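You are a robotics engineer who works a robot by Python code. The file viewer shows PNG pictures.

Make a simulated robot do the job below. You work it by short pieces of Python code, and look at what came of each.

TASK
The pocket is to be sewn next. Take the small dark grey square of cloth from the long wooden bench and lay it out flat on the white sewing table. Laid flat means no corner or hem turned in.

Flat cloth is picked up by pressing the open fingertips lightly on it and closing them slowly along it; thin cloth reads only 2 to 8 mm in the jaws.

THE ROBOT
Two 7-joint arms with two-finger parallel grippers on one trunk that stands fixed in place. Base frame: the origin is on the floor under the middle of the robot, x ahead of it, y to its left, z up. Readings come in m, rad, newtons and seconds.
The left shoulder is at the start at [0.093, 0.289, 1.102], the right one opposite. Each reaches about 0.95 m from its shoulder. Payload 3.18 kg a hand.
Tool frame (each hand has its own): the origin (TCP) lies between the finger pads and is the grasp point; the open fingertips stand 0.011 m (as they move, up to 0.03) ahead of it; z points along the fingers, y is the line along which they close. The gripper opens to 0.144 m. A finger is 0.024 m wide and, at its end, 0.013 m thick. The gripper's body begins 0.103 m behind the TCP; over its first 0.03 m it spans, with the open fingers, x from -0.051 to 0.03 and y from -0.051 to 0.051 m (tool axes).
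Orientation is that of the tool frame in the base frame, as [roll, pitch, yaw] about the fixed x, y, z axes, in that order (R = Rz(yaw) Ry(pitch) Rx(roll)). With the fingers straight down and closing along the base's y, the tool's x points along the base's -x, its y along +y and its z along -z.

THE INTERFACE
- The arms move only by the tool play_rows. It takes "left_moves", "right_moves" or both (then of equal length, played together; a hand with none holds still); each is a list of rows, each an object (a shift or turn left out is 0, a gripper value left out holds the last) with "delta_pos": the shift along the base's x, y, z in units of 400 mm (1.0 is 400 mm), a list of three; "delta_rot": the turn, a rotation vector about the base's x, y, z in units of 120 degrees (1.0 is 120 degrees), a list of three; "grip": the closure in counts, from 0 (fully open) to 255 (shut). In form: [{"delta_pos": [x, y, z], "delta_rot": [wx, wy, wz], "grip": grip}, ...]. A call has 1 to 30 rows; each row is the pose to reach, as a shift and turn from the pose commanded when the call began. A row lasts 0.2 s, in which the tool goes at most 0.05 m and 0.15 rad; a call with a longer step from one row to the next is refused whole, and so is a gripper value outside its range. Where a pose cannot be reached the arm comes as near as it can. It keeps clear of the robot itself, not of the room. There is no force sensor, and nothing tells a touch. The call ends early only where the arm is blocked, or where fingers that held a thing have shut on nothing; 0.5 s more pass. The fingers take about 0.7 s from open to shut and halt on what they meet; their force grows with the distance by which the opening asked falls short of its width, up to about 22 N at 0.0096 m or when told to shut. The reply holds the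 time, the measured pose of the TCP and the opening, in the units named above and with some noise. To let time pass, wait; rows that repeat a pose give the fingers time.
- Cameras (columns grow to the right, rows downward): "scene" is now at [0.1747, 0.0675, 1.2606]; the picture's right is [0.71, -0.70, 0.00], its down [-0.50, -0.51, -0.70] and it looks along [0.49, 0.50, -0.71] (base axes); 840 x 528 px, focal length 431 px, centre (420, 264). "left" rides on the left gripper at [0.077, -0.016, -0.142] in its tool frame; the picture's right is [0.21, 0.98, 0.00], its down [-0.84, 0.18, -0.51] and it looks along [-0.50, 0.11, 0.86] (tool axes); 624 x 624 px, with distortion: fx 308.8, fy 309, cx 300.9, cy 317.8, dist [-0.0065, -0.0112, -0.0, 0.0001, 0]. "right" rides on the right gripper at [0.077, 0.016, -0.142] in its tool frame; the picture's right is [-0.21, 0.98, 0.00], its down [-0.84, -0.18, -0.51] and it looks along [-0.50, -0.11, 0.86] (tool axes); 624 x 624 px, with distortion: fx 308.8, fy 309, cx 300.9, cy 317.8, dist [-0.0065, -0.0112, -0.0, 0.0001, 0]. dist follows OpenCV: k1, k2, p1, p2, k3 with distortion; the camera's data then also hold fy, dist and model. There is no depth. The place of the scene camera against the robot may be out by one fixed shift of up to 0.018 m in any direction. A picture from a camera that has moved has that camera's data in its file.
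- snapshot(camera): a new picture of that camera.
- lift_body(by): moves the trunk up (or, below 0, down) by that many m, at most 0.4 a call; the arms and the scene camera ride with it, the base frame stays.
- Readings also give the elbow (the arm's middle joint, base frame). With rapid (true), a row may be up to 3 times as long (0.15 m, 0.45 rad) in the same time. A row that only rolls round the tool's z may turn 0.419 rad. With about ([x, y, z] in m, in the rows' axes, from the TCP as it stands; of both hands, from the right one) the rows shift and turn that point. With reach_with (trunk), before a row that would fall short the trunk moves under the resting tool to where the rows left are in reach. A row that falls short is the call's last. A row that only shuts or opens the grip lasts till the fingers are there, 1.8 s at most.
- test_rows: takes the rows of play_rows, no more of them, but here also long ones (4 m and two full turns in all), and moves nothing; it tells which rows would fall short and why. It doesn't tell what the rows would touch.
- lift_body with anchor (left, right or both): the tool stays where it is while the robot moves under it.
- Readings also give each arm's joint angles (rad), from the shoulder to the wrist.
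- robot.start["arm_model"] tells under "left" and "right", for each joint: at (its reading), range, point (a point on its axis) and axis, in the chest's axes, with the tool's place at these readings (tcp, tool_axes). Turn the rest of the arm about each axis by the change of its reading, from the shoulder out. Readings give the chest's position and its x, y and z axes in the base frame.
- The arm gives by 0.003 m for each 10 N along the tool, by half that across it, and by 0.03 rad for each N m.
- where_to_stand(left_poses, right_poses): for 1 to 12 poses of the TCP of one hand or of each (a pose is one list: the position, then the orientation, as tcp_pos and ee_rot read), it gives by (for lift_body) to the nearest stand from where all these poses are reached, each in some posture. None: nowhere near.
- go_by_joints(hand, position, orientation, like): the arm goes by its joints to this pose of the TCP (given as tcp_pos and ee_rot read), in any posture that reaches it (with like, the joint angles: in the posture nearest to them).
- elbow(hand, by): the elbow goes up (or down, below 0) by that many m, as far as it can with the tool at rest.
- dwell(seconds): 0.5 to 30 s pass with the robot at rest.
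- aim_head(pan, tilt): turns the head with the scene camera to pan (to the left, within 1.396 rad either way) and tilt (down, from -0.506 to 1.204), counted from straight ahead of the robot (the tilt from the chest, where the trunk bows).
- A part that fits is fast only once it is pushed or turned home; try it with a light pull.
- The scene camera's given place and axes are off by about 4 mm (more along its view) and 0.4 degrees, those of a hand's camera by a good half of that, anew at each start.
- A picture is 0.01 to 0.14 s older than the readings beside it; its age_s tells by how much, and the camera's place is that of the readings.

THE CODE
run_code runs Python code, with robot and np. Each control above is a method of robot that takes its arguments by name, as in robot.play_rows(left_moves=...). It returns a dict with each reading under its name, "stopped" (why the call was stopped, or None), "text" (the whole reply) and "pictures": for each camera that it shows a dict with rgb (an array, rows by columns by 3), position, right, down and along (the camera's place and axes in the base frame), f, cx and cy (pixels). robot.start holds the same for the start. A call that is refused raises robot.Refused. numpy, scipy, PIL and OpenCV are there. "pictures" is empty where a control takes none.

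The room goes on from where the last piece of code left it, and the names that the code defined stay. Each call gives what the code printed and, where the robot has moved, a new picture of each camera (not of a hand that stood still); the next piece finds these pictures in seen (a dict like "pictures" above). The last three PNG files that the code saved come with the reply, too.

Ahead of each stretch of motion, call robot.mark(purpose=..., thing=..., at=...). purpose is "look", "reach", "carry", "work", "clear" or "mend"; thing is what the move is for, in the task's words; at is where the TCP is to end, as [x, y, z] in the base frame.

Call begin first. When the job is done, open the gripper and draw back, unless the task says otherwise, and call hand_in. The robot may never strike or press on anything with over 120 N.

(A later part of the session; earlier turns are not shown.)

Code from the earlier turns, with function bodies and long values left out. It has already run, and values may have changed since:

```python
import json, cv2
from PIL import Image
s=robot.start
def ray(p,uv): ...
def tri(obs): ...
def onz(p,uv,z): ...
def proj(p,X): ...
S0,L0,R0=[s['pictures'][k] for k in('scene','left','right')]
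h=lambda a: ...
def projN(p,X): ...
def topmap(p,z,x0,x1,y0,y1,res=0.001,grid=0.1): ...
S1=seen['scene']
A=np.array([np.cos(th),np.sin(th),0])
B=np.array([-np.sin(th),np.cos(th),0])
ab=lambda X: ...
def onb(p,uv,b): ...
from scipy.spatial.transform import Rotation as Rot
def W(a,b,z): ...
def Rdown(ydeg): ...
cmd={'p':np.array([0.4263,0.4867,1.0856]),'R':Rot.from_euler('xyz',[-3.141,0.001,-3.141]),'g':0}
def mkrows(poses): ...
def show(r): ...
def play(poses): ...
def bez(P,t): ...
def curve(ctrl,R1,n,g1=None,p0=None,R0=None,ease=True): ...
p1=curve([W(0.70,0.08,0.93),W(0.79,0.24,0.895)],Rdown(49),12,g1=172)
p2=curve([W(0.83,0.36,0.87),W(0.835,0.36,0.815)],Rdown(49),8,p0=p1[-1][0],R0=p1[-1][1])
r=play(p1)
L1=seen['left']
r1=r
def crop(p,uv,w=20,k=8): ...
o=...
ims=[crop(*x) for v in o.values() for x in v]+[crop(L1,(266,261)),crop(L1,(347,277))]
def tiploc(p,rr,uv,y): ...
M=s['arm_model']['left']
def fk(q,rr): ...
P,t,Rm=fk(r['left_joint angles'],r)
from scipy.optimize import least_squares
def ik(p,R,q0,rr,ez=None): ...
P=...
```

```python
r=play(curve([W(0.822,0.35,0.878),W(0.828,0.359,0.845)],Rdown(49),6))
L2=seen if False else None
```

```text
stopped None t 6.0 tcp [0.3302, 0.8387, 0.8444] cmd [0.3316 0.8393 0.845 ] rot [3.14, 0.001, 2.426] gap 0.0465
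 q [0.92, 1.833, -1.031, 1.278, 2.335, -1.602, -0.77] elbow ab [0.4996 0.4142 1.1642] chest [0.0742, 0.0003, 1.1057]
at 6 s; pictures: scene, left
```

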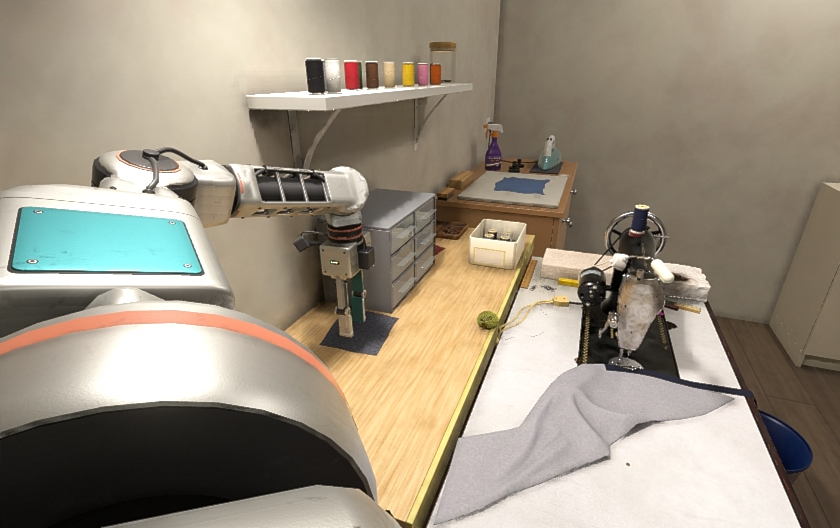

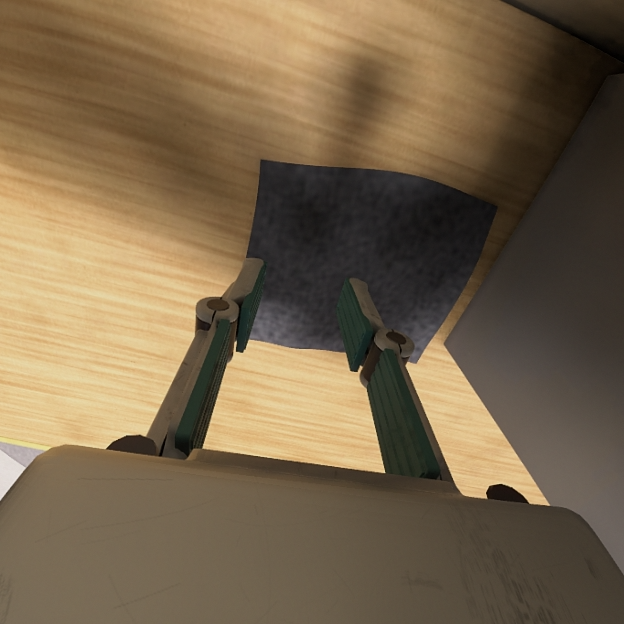

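```python
L2=seen['left'];r2=r
o={'fl':[(L1,(602,25)),(L2,(497,207))],'fr':[(L1,(505.2,221.3)),(L2,(416,364))],'cab':[(L1,(536.5,195)),(L2,(444,342))],'nl':[(L0,h((1226,271))),(L2,(260.5,159))]}
for k,v in o.items():
    X,e=tri(v);print(k,X,ab(X),e)
# plane sweep on cloth region
for z in np.arange(0.782,0.800,0.002):
    a_=cv2.cvtColor(topmap(L1,z,0.37,0.45,0.87,0.93,0.0005,0),cv2.COLOR_RGB2GRAY).astype('f4');b_=cv2.cvtColor(topmap(L2,z,0.37,0.45,0.87,0.93,0.0005,0),cv2.COLOR_RGB2GRAY).astype('f4')
    f=lambda x:(lambda l:cv2.GaussianBlur(l,(0,0),1.5)-cv2.GaussianBlur(l,(0,0),6))(np.log(x+5))
    print(round(z,3),np.corrcoef(f(a_).ravel(),f(b_).ravel())[0,1])
im=topmap(L2,0.791,0.2,0.5,0.72,1.02,0.0004,0.05)
for sy in(-1,1):
    q=[cmd['p']+cmd['R'].apply([x,sy*y,0]) for x,y in[(-.012,.0232),(.012,.0232),(.012,.036),(-.012,.036)]]
    cv2.polylines(im,[np.array([[(1.02-p[1])/.0004,(0.5-p[0])/.0004] for p in q]).astype('i4')],True,(255,0,0),1)
Image.fromarray(im).save('m3.png')
```

```text
fl [0.3519 0.9652 0.7887] [0.9314 0.4337 0.7887] [6.452481231376913e-05, 6.452481231392138e-05]
fr [0.4471 0.8824 0.7884] [0.9401 0.3078 0.7884] [0.0005887093100024105, 0.0005887093100021645]
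cab [0.4395 0.9092 0.7854] [0.9537 0.3321 0.7854] [0.0008230216122459944, 0.0008230216122458807]
nl [0.2594 0.8524 0.7902] [0.7861 0.4193 0.7902] [0.0001286571613482036, 0.0001286571613482694]
0.782 0.051722329885332805
0.784 0.1738183041686901
0.786 0.2847376293801873
0.788 0.31599967331175566
0.79 0.26970558480546003
0.792 0.192397056314445
0.794 0.12579110424638662
0.796 0.08773487073904779
0.798 0.07539232446244151
0.8 0.08499328193080538
at 6 s; pictures: m3.png
```

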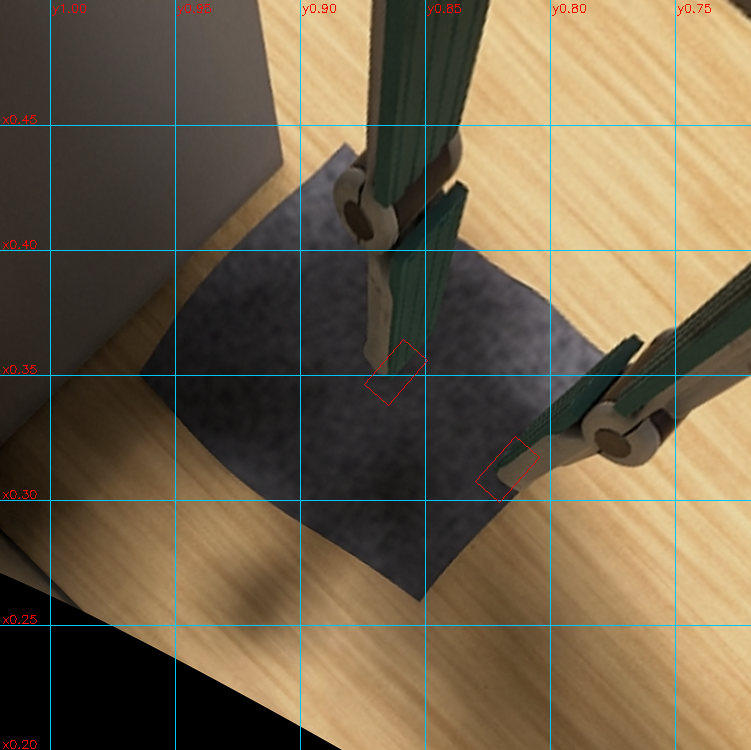

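```python
r=play(curve([W(0.831,0.359,0.8165)],Rdown(49),5))
```

```text
stopped None t 7.4 tcp [0.3336, 0.8422, 0.8176] cmd [0.3338 0.8415 0.8165] rot [3.14, 0.001, 2.426] gap 0.0465
 q [0.911, 1.798, -1.075, 1.251, 2.311, -1.534, -0.806] elbow ab [0.5078 0.4097 1.1535] chest [0.0744, 0.0004, 1.1057]
at 7 s; pictures: scene, left
```

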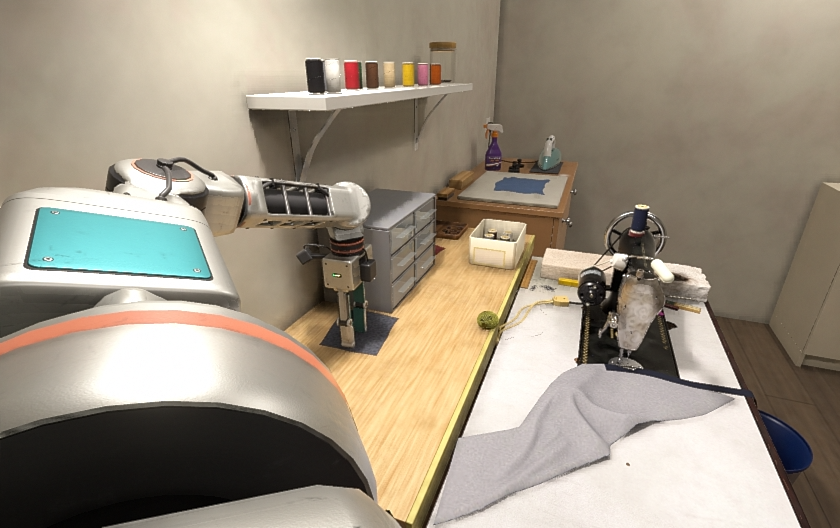

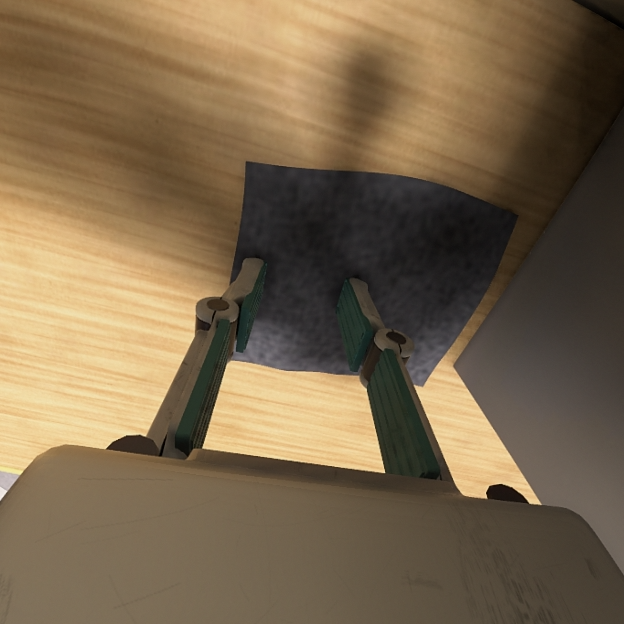

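```python
L3=seen['left'];r3=r;S3=seen['scene']
g=lambda im:(255*(im/255.)**0.6).astype('u1')
Image.fromarray(np.vstack([cv2.resize(g(L['rgb'][235:335,200:400]),None,fx=6,fy=6,interpolation=cv2.INTER_CUBIC) for L in(L2,L3)])).save('c.png')
Image.fromarray(cv2.resize(g(S3['rgb'][290:370,310:410]),None,fx=10,fy=10,interpolation=cv2.INTER_CUBIC)).save('c2.png')
for rr in(r1,r2,r3):print(fk(rr['left_joint angles'],rr)[1],rr['left_tcp_pos'])
print(tri([(L1,(602,25)),(L3,(518,214))]),tri([(L1,(505.2,221.3)),(L3,(423.5,386.5))]))
```

```text
[0.3876 0.7304 0.8964] [0.3872, 0.7288, 0.8964]
[0.3312 0.839  0.8457] [0.3302, 0.8387, 0.8444]
[0.3335 0.8424 0.8174] [0.3336, 0.8422, 0.8176]
(array([0.3521, 0.9653, 0.789 ]), [0.00019475982532441119, 0.00019475982532431084]) (array([0.4466, 0.8821, 0.7904]), [0.00011005035205463022, 0.00011005035205472323])
at 7 s; pictures: c.png, c2.png
```

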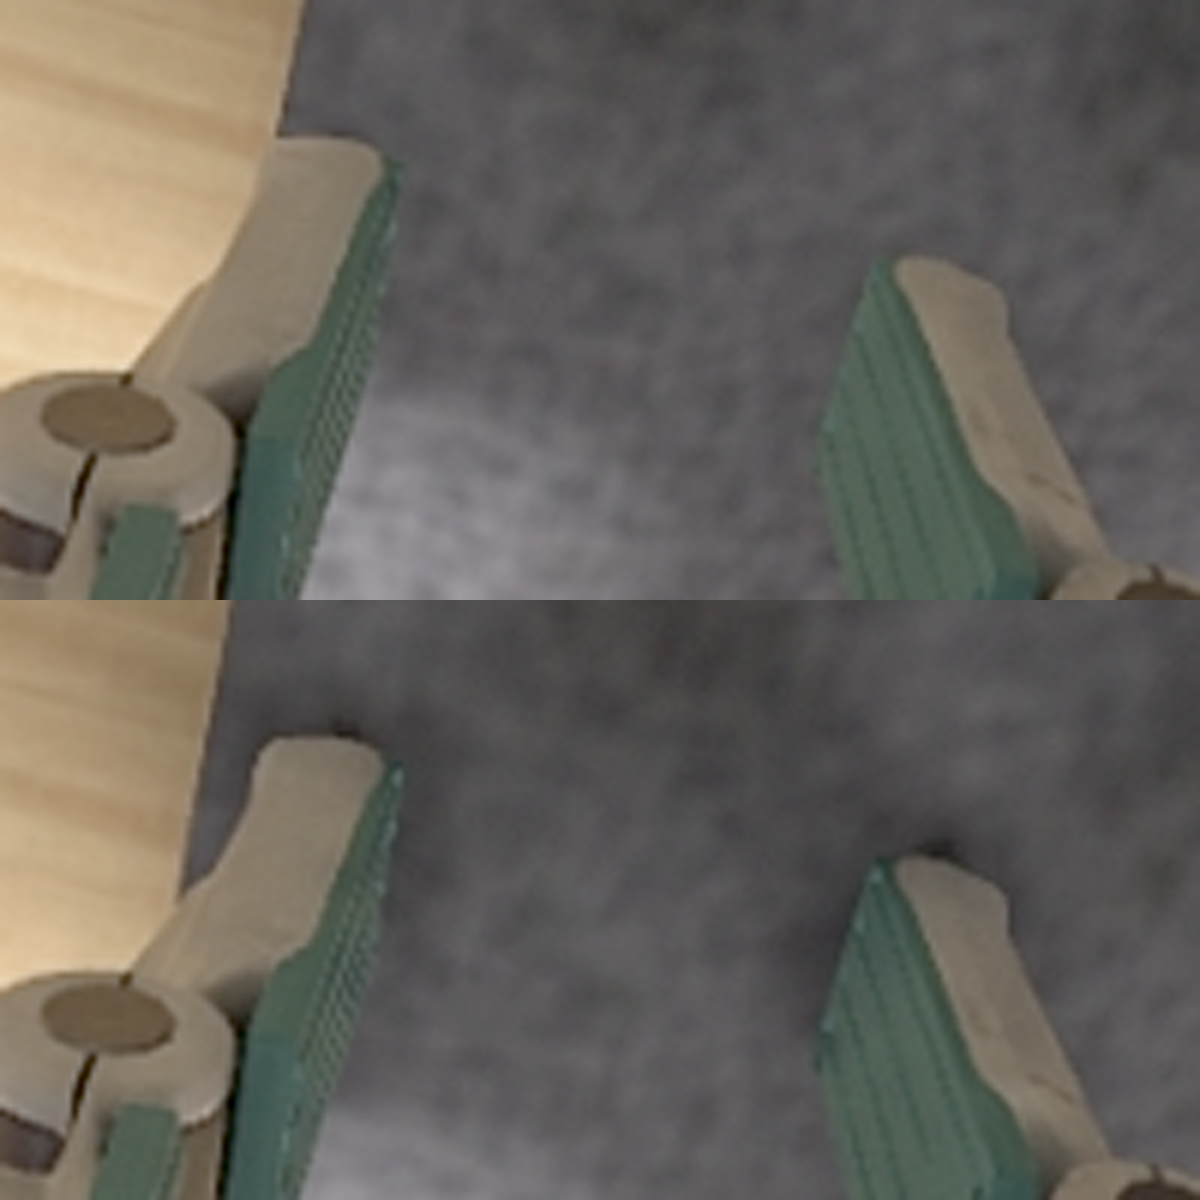

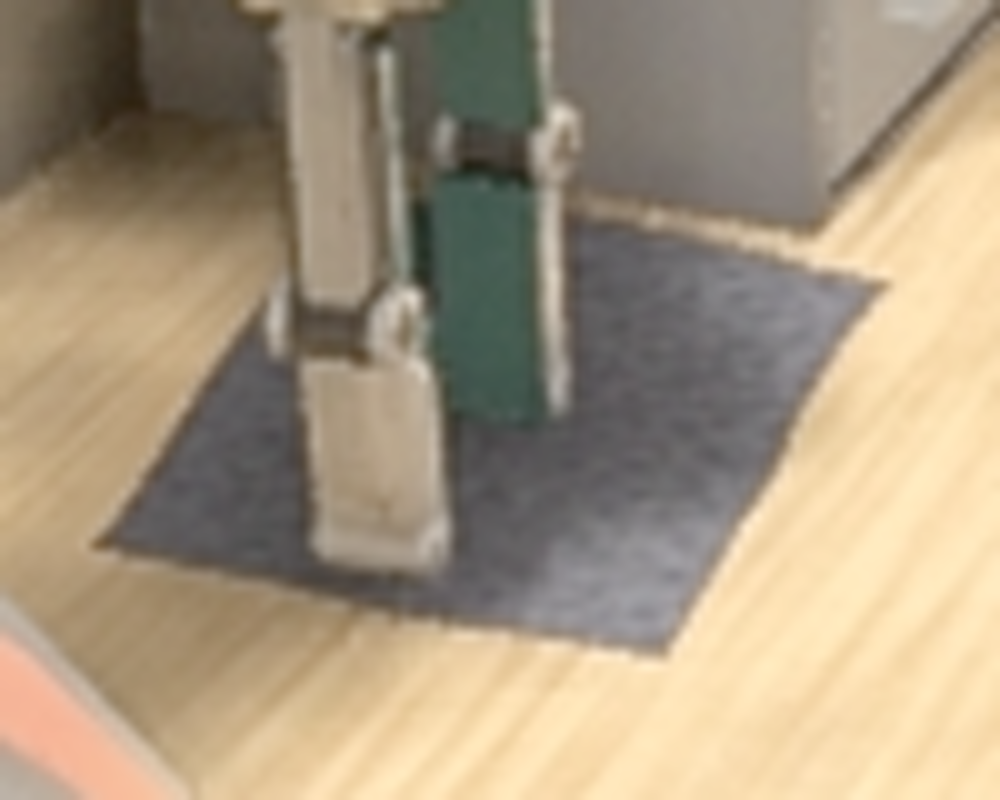

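```python
pg=W(0.831,0.359,0.8155)
r=play([(pg,cmd['R'],172)]+[(pg,cmd['R'],x) for x in np.linspace(181,255,9)])
```

```text
stopped None t 34.3 tcp [0.3334, 0.8417, 0.8167] cmd [0.3338 0.8415 0.8155] rot [3.139, 0.0, 2.426] gap 0.002
 q [0.911, 1.799, -1.079, 1.255, 2.307, -1.527, -0.806] elbow ab [0.5081 0.4114 1.1533] chest [0.0743, 0.0003, 1.1057]
at 34 s; pictures: scene, left
```

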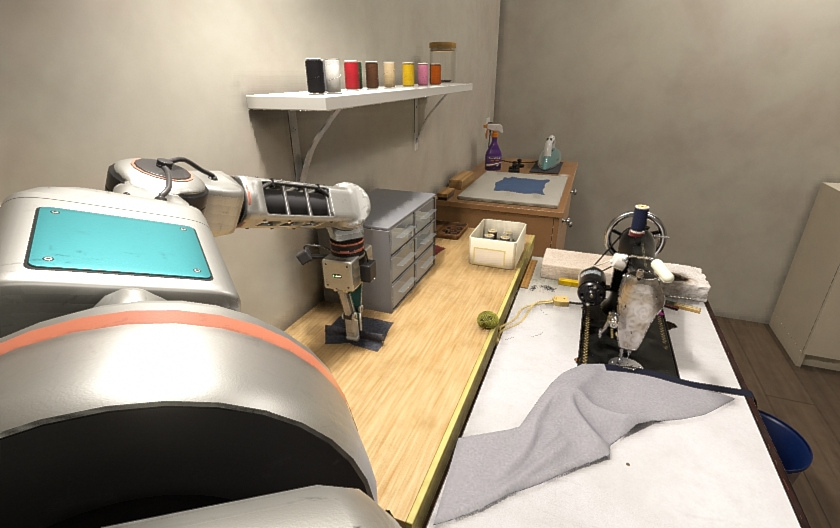

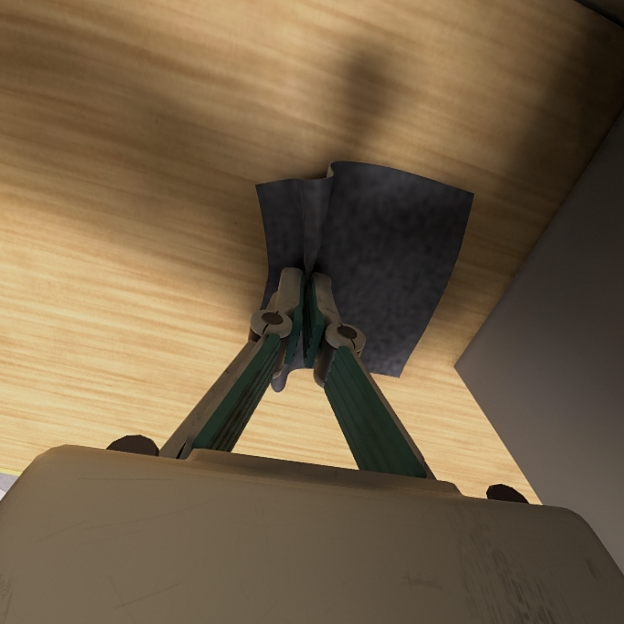

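```python
robot.mark(purpose="carry",thing="small dark grey square of cloth",at=[0.55,0.30,0.795])
r=play(curve([W(0.829,0.355,0.90),W(0.79,0.17,0.96)],Rdown(42),11))
```

```text
stopped None t 36.9 tcp [0.437, 0.6787, 0.9604] cmd [0.4384 0.6788 0.96  ] rot [3.141, 0.001, 2.304] gap 0.002
 q [0.648, 1.676, -0.232, 1.604, 2.461, -2.215, -0.044] elbow ab [0.5372 0.3853 1.1399] chest [0.0744, 0.0003, 1.1055]
at 37 s; pictures: scene, left
```

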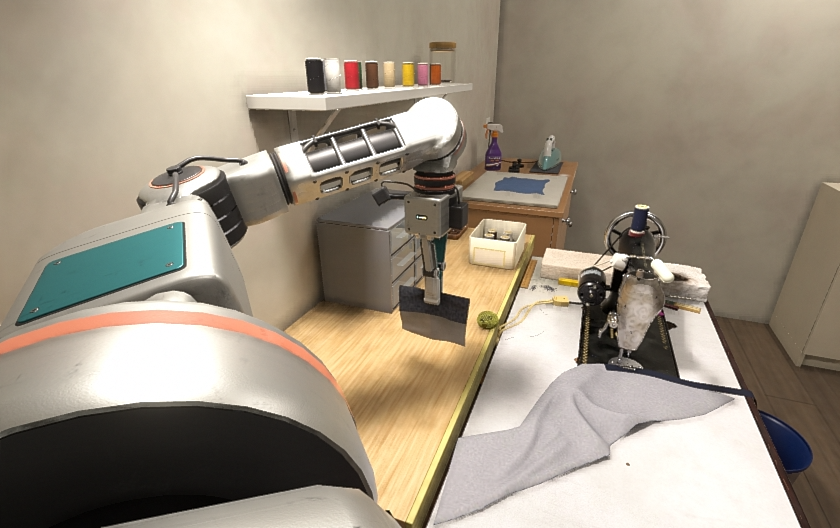

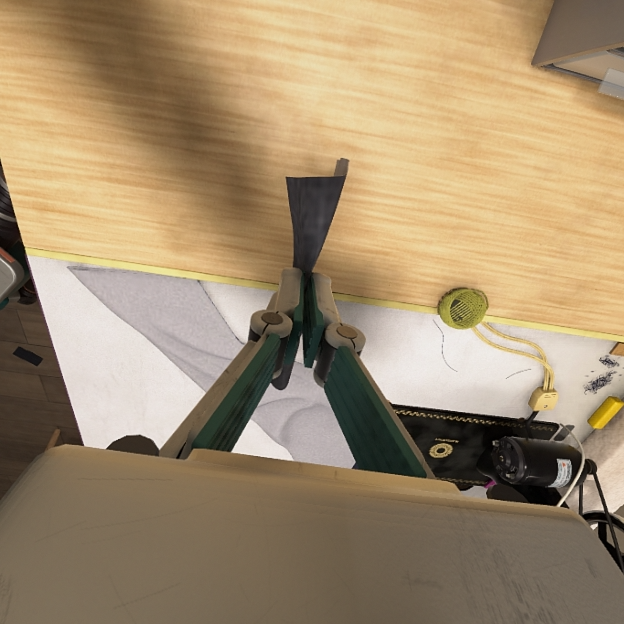

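```python
L4=seen['left'];S4=seen['scene'];r4=r
Image.fromarray(cv2.resize(g(S4['rgb'][260:360,380:490]),None,fx=9,fy=9,interpolation=cv2.INTER_CUBIC)).save('c2.png')
Image.fromarray(cv2.resize(g(L4['rgb'][140:410,220:400]),None,fx=4,fy=4,interpolation=cv2.INTER_CUBIC)).save('c.png')
print('bottom corner',tri([(S4,(402,329)),(L4,(343,159))]))
print('grey tip',tri([(L0,h((543,199))),(L4,(66,266))]),'grey2',tri([(L0,h((621,527))),(L4,(226,330))]))
Ro=Rdown(0)
pa=curve([np.array([0.58,0.50,0.97]),np.array([0.655,0.30,0.95]),np.array([0.655,0.30,0.895])],Ro,15)
pb=curve([np.array([0.55,0.30,0.80])],Ro,10,p0=pa[-1][0],R0=Ro)
print(robot.test_rows(left_moves=mkrows(pa+pb))['text'])
print(max(np.linalg.norm(pa[i+1][0]-pa[i][0]) for i in range(14)))
```

```text
bottom corner (array([0.4026, 0.7418, 0.8581]), [0.0006744658419791931, 0.0006744658419793617])
grey tip (array([0.3166, 0.4269, 0.7639]), [1.372766373346112e-06, 1.3727663733322935e-06]) grey2 (array([0.5008, 0.521 , 0.7719]), [0.010682914189393695, 0.010682914189393907])
every row is in reach
0.04784046329340338
at 37 s; pictures: scene, c2.png, c.png
```

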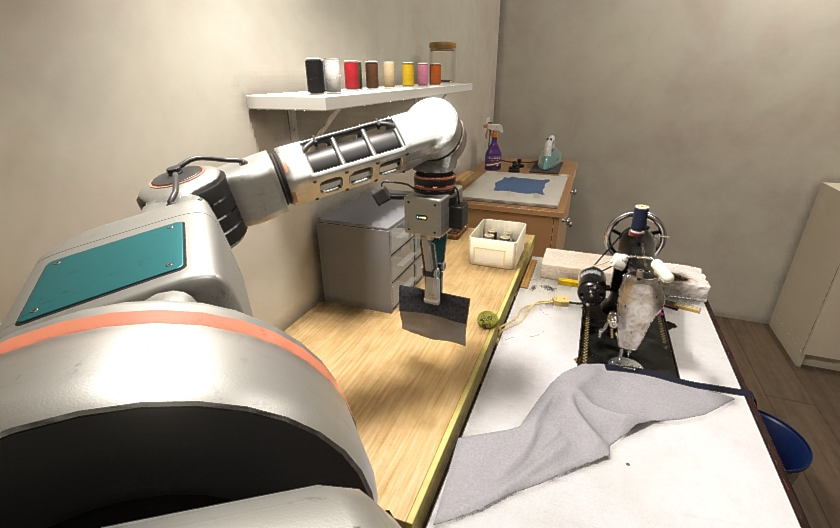

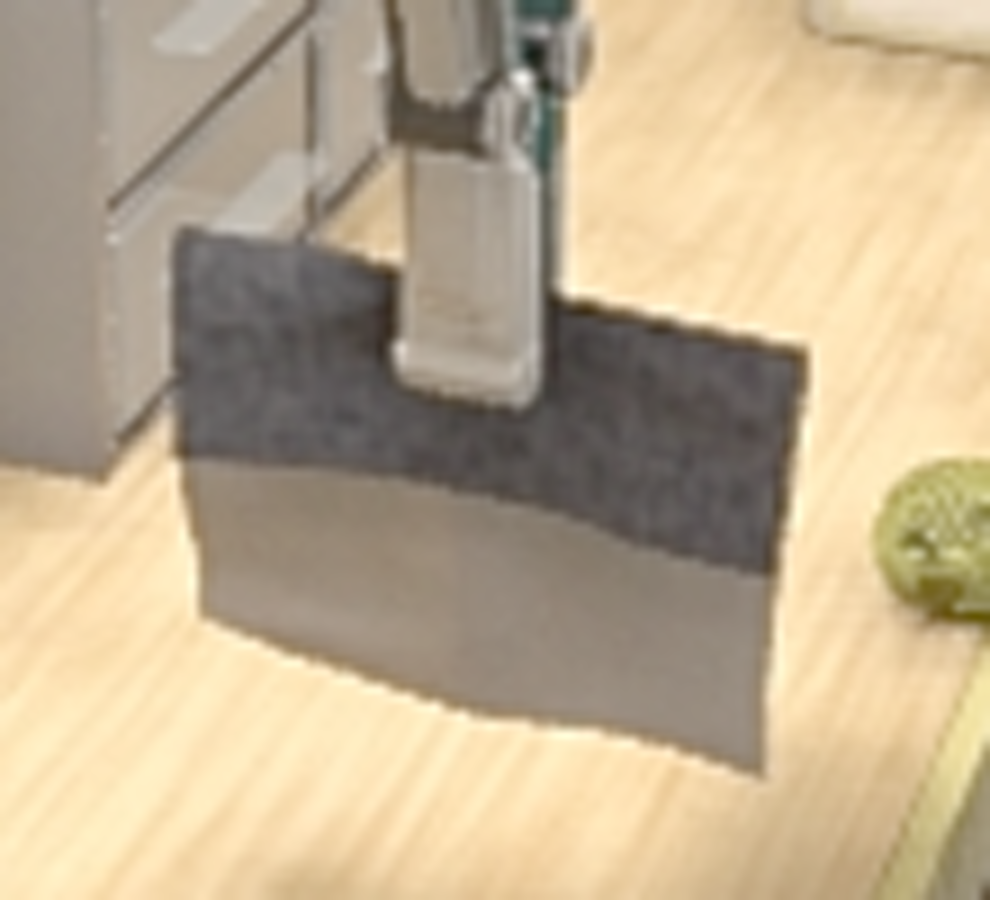

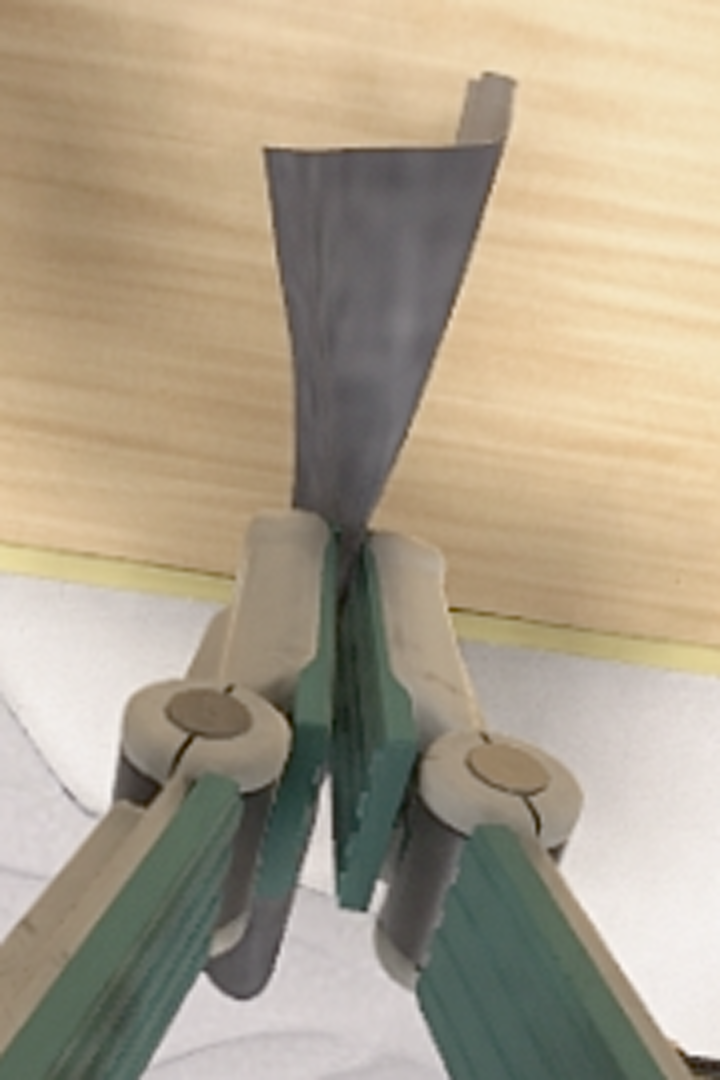

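```python
print('short flap corner (tool)',Rot.from_euler('xyz',r4['left_ee_rot']).inv().apply(tri([(S4,(399.5,310.5)),(L4,(286,177))])[0]-r4['left_tcp_pos']))
robot.mark(purpose="look",thing="white sewing table",at=cmd['p'].tolist())
robot.aim_head(pan=0.62,tilt=0.80)
robot.mark(purpose="carry",thing="small dark grey square of cloth",at=[0.58,0.298,0.792])
ctrl=[cmd['p'],np.array([0.56,0.52,0.965]),np.array([0.72,0.32,0.96]),np.array([0.715,0.298,0.915]),np.array([0.69,0.298,0.886])]
P=np.array([bez(ctrl,t) for t in np.linspace(0,1,400)]);Ls=np.r_[0,np.cumsum(np.linalg.norm(np.diff(P,axis=0),axis=1))]
st=np.array([.3,.6,.9,1,1,1,1,1,1,1,1,.9,.8,.65,.5,.4,.32]);cs=np.cumsum(st)/st.sum()
pa=[(np.array([np.interp(e*Ls[-1],Ls,P[:,k]) for k in range(3)]),Rdown(42*(1-min(1,e/0.9))),None) for e in cs]
pb=curve([np.array([0.635,0.298,0.828]),np.array([0.578,0.298,0.820])],Ro,11,p0=pa[-1][0],R0=Ro,ease=False)
print(Ls[-1]/st.sum(),robot.test_rows(left_moves=mkrows(pa+pb))['text'])
r=play(pa+pb)
```

```text
short flap corner (tool) [ 0.0566 -0.019   0.0403]
0.037057327601257524 every row is in reach
stopped None t 44.8 tcp [0.5773, 0.2975, 0.8205] cmd [0.578 0.298 0.82 ] rot [-3.138, -0.002, 1.57] gap 0.002
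 q [1.368, 0.817, -1.1, 1.794, 2.135, -2.239, 0.117] elbow ab [0.6218 0.1317 1.0058] chest [0.0738, -0.0002, 1.1071]
at 45 s; pictures: scene, left
```

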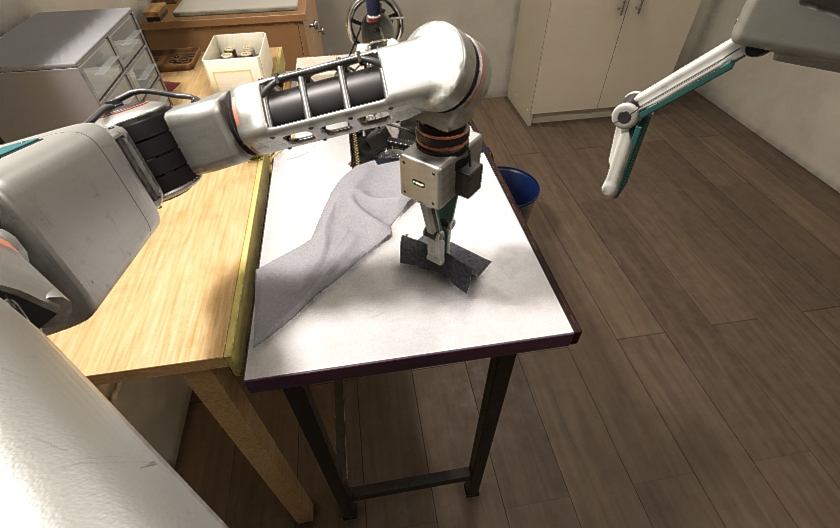

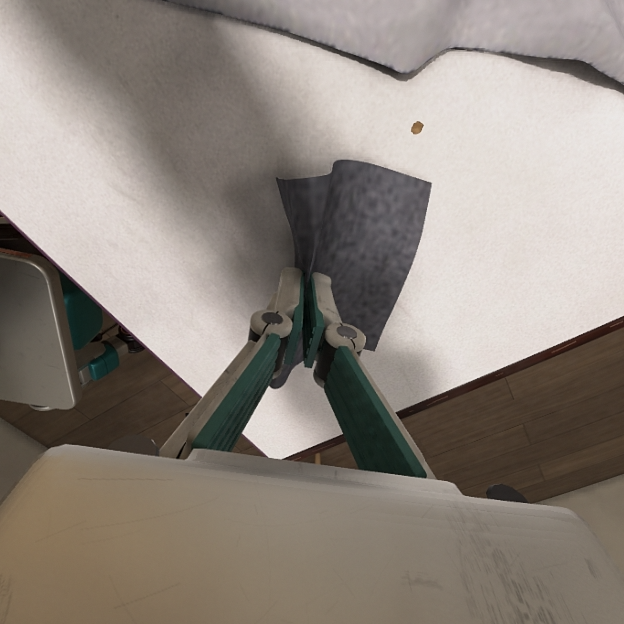

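```python
L5=seen['left'];S5=seen['scene'];r5=r
print('dot',tri([(L0,h((449,611))),(L5,(417,127.5))]))
print('corner',tri([(L5,(276,178)),(S5,(400,262))]))
print('far',onz(L5,(431,183),.762),onz(L5,(374,351),.762))
Image.fromarray(cv2.resize(g(S5['rgb'][205:305,385:505]),None,fx=9,fy=9,interpolation=cv2.INTER_CUBIC)).save('c2.png')
Image.fromarray(cv2.resize(g(L5['rgb'][140:410,240:450]),None,fx=4,fy=4,interpolation=cv2.INTER_CUBIC)).save('c.png')
```

```text
dot (array([0.6244, 0.3943, 0.7556]), [0.00030805363354023067, 0.00030805363354039167])
corner (array([0.5513, 0.3538, 0.7791]), [0.00014310930963026572, 0.000143109309630169])
far [0.642  0.3688 0.762 ] [0.6493 0.2422 0.762 ]
at 45 s; pictures: c2.png, c.png
```

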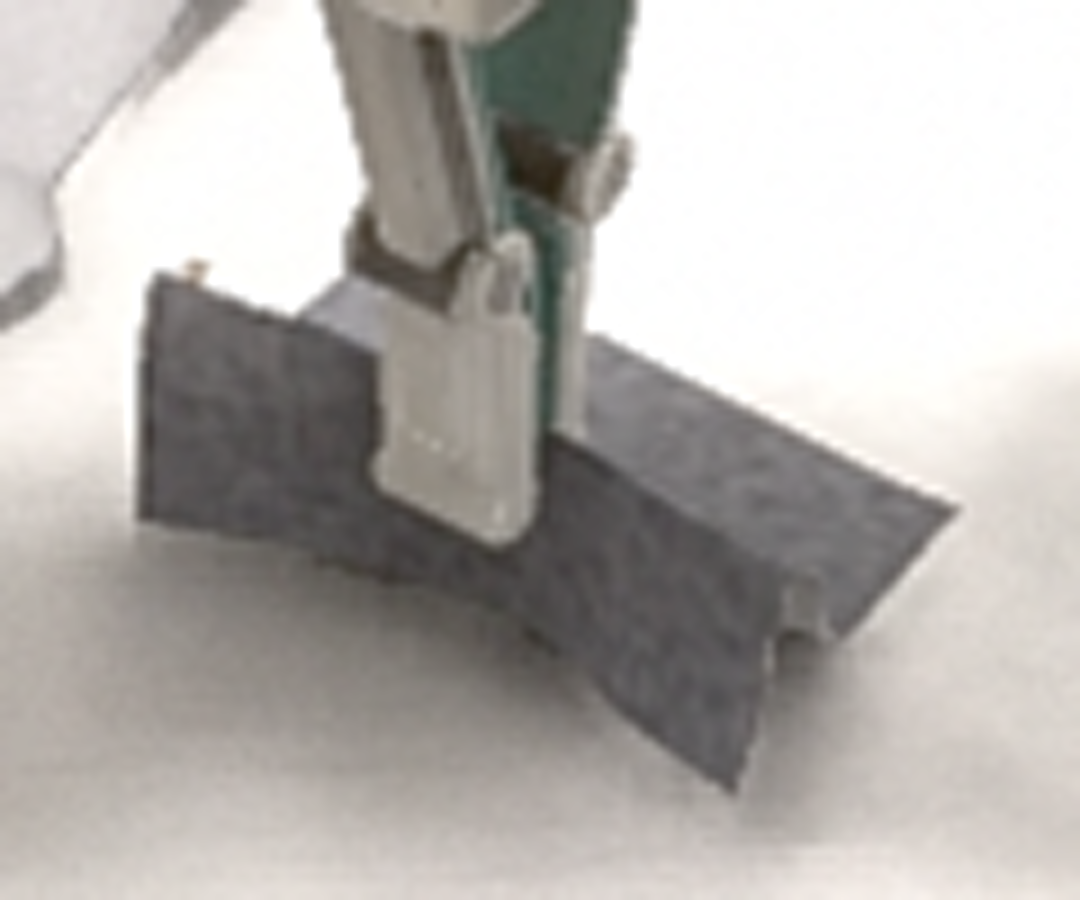

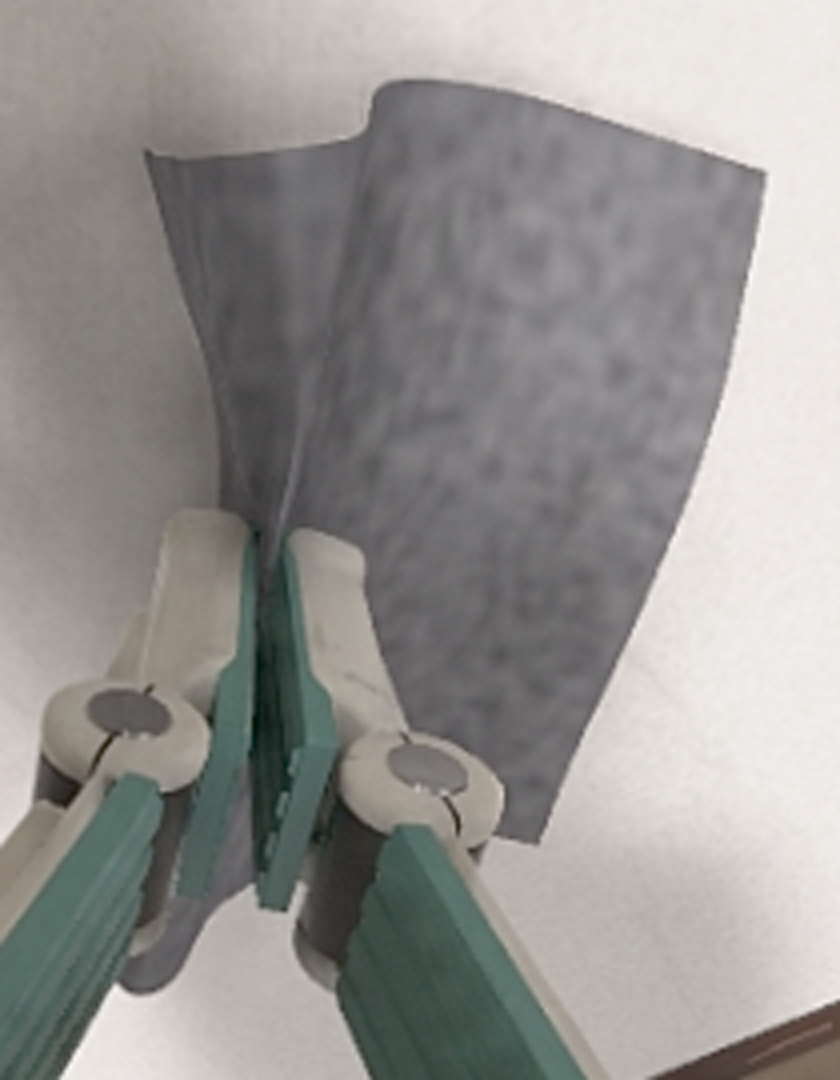

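```python
obs={
'dot':[('S',S0,h((946,480))),('S',S1,(627.7,464)),('L',L0,h((449,611))),('R',R0,(569,237)),('L',L5,(417,127.5))],
'tnr':[('S',S0,h((1277,727))),('L',L0,h((63,508))),('R',R0,(359,260)),('L',L5,(276,461)),('S',S5,(573,332))],
'tnl':[('S',S0,h((606,720))),('L',L0,h((508,113))),('S',S5,(245,380))],
'cfar':[('L',L5,(374.5,350.5)),('S',S5,(491.5,261.3))],
'gtip':[('S',S0,h((629,660))),('L',L0,h((543,199))),('L',L4,(66,266)),('S',S5,(253,348))],
'nr':[('S',S0,h((442,400))),('S',S1,(376.5,355)),('L',L0,h((1031,393))),('L',L1,(324.5,186.5))],
'fr':[('S',S0,h((475,314))),('S',S1,(398.5,318)),('L',L0,h((1098,549))),('L',L1,(505.2,221.3)),('L',L2,(416,364)),('L',L3,(423.5,386.5))],
'nl':[('S',S0,h((301,404))),('S',S1,(319,344)),('L',L0,h((1226,271))),('L',L2,(260.5,159)),('L',L3,(246,161.5))],
'fl':[('S',S0,h((352,316))),('L',L1,(602,25)),('L',L2,(497,207)),('L',L3,(518,214))]}
names=list(obs)
def adj(p,e):
    C=np.stack([p['right'],p['down'],p['along']],1);C2=C@Rot.from_rotvec(e[3:]).as_matrix()
    q=dict(p);q['position']=p['position']+C@e[:3];q['right'],q['down'],q['along']=C2.T;return q
def res(x):
    E={'S':x[:6],'L':x[6:12],'R':x[12:18]};out=[]
    for i,n in enumerate(names):
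        for c,p,uv in obs[n]: out+=list((proj(adj(p,E[c]),x[18+3*i:21+3*i])-uv)/0.8)
    out+=list(x[:3]/.01)+list(x[3:6]/.007)+list(x[6:9]/.0025)+list(x[9:12]/.004)+list(x[12:15]/.0025)+list(x[15:18]/.004)
    return np.array(out)
x0=np.r_[np.zeros(18),np.concatenate([tri([(p,uv) for _,p,uv in obs[n]])[0] for n in names])]
sol=least_squares(res,x0,loss='soft_l1');print(sol.x[:18].reshape(3,6),np.abs(sol.fun).max())
for i,n in enumerate(names):print(n,sol.x[18+3*i:21+3*i])
```

```text
[[ 0.0045  0.0001 -0.0056 -0.004  -0.0067  0.0044]
 [-0.0004  0.0006 -0.0002  0.0011 -0.0019  0.0004]
 [ 0.0005 -0.0009 -0.0023  0.0016  0.0031 -0.0007]] 2.4997977201529764
dot [0.6224 0.3936 0.7614]
tnr [0.5949 0.0808 0.7589]
tnl [0.2782 0.3985 0.7605]
cfar [0.6491 0.2417 0.7613]
gtip [0.3159 0.426  0.7645]
nr [0.3549 0.7677 0.7902]
fr [0.4465 0.8812 0.7899]
nl [0.26   0.8509 0.7911]
fl [0.3521 0.9645 0.7893]
at 45 s; pictures: none, as the robot has not moved
```

```python
r=play(curve([np.array([0.571,0.298,0.805]),np.array([0.579,0.298,0.789])],Ro,7))
```

```text
stopped None t 46.5 tcp [0.5783, 0.2978, 0.7889] cmd [0.579 0.298 0.789] rot [-3.138, -0.002, 1.57] gap 0.002
 q [1.299, 0.803, -1.086, 1.777, 2.042, -2.187, 0.065] elbow ab [0.6164 0.1319 0.9886] chest [0.0737, -0.0002, 1.1071]
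at 47 s; pictures: scene, left
```

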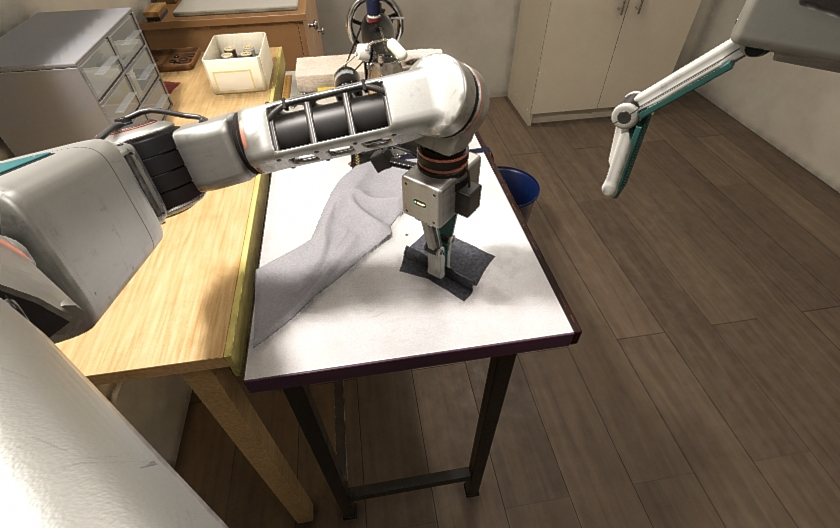

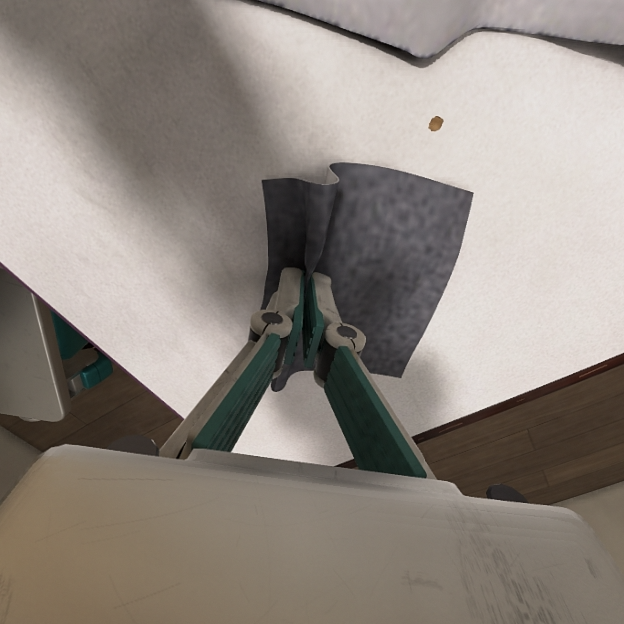

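```python
robot.mark(purpose="work",thing="small dark grey square of cloth",at=[0.56,0.298,0.7875])
n=9
r=play([(np.array([0.579-0.019*(i+1)/n,0.298,0.7875]),Ro,255-(255-167)*(i+1)/n) for i in range(n)])
```

```text
stopped None t 48.6 tcp [0.5597, 0.2975, 0.7906] cmd [0.56   0.298  0.7875] rot [3.136, -0.002, 1.574] gap 0.05
 q [1.286, 0.845, -1.091, 1.859, 2.04, -2.171, 0.101] elbow ab [0.6184 0.1539 0.9889] chest [0.0734, -0.0003, 1.1071]
at 49 s; pictures: scene, left
```

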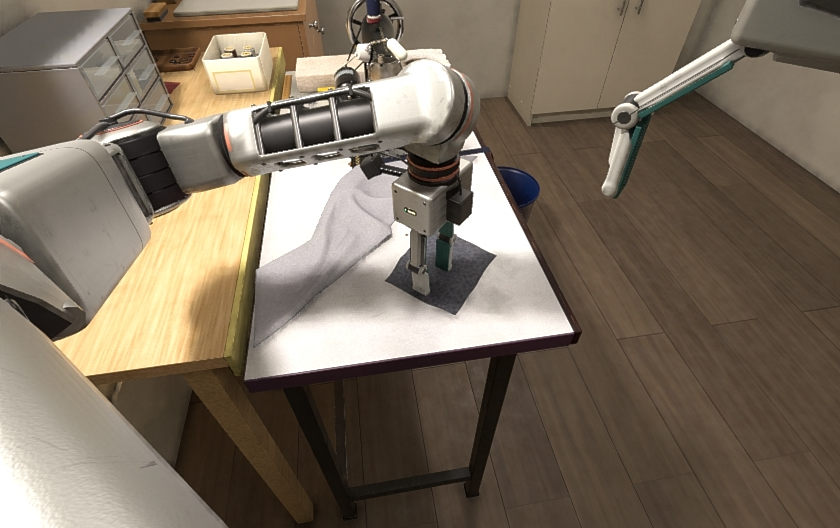

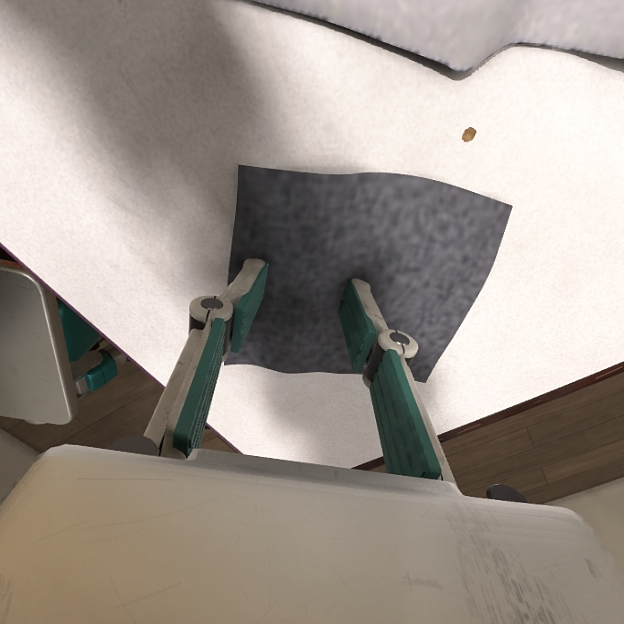

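```python
end=np.array([0.53,0.33,0.96])
robot.mark(purpose="clear",thing="small dark grey square of cloth",at=end.tolist())
pc=curve([np.array([0.56,0.298,0.90]),end],Ro,9)
gs=[167,167,167,167,167,125,80,35,0]
pc=[(p,R,gg) for (p,R,_),gg in zip(pc,gs)]
print(robot.test_rows(left_moves=mkrows(pc))['text'])
r=play(pc)
```

```text
every row is in reach
stopped None t 50.9 tcp [0.5284, 0.3316, 0.9597] cmd [0.53 0.33 0.96] rot [3.141, 0.001, 1.572] gap 0.1439
 q [1.749, 0.979, -1.215, 1.927, 2.59, -2.41, 0.309] elbow ab [0.6302 0.1799 1.1054] chest [0.075, 0.0002, 1.1048]
at 51 s; pictures: scene, left
```

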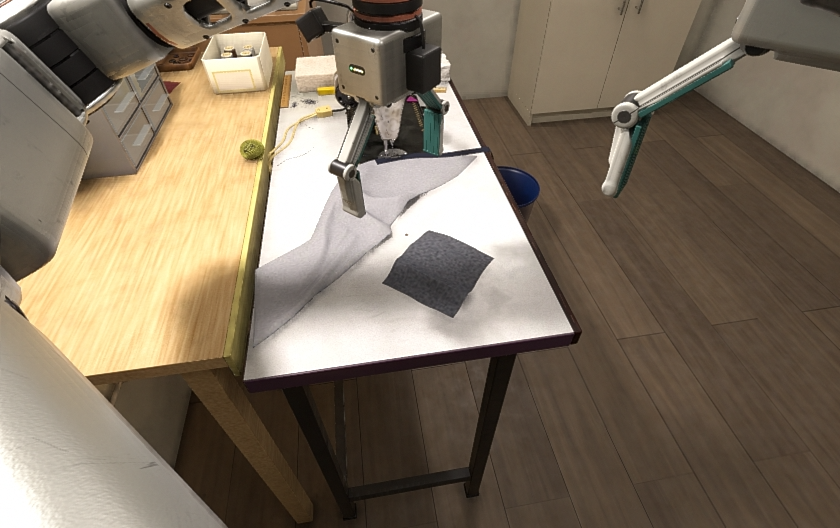

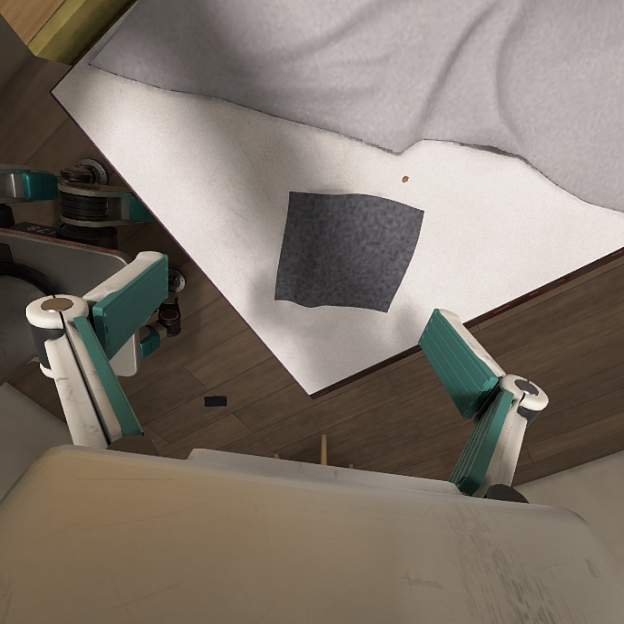

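```python
L6=seen['left'];S6=seen['scene']
eS,eL=sol.x[:6],sol.x[6:12]
m1=topmap(adj(L6,eL),0.762,0.48,0.70,0.19,0.41,0.0004,0);m2=topmap(adj(S6,eS),0.762,0.48,0.70,0.19,0.41,0.0004,0)
m0=topmap(adj(S0,eS),0.790,0.245,0.465,0.755,0.975,0.0004,0);m3=topmap(adj(L1,eL),0.790,0.245,0.465,0.755,0.975,0.0004,0)
rot=lambda m:cv2.warpAffine(m,cv2.getRotationMatrix2D((275,275),-49,1),(550,550),borderValue=(255,255,255))
Image.fromarray(np.vstack([np.hstack([m1[:550,:550],m2[:550,:550]]),np.hstack([rot(m3),rot(m0)])])).save('c.png')
c=[onz(adj(L6,eL),uv,0.762) for uv in[(289.5,191.5),(424.5,211),(387.5,312.5),(274.5,299)]]
print(np.array(c),[np.linalg.norm(c[i]-c[(i+1)%4]) for i in range(4)])
c0=[sol.x[18+3*names.index(n):21+3*names.index(n)] for n in('nl','fl','fr','nr')];print([np.linalg.norm(c0[i]-c0[(i+1)%4]) for i in range(4)])
Image.fromarray(np.hstack([cv2.resize(g(S6['rgb'][215:335,375:505]),None,fx=6,fy=6,interpolation=cv2.INTER_CUBIC),cv2.resize(g(L6['rgb'][180:324,265:435]),None,fx=5,fy=5,interpolation=cv2.INTER_CUBIC)])).save('c2.png')
```

```text
[[0.5107 0.3573 0.762 ]
 [0.6549 0.3686 0.762 ]
 [0.6595 0.2426 0.762 ]
 [0.5164 0.2313 0.762 ]] [np.float64(0.14463078152000655), np.float64(0.126055230847353), np.float64(0.143579303741182), np.float64(0.12609104883874864)]
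[np.float64(0.146191608957343), np.float64(0.1259116748001938), np.float64(0.14590072739838436), np.float64(0.12623343800552025)]
at 51 s; pictures: c.png, c2.png
```

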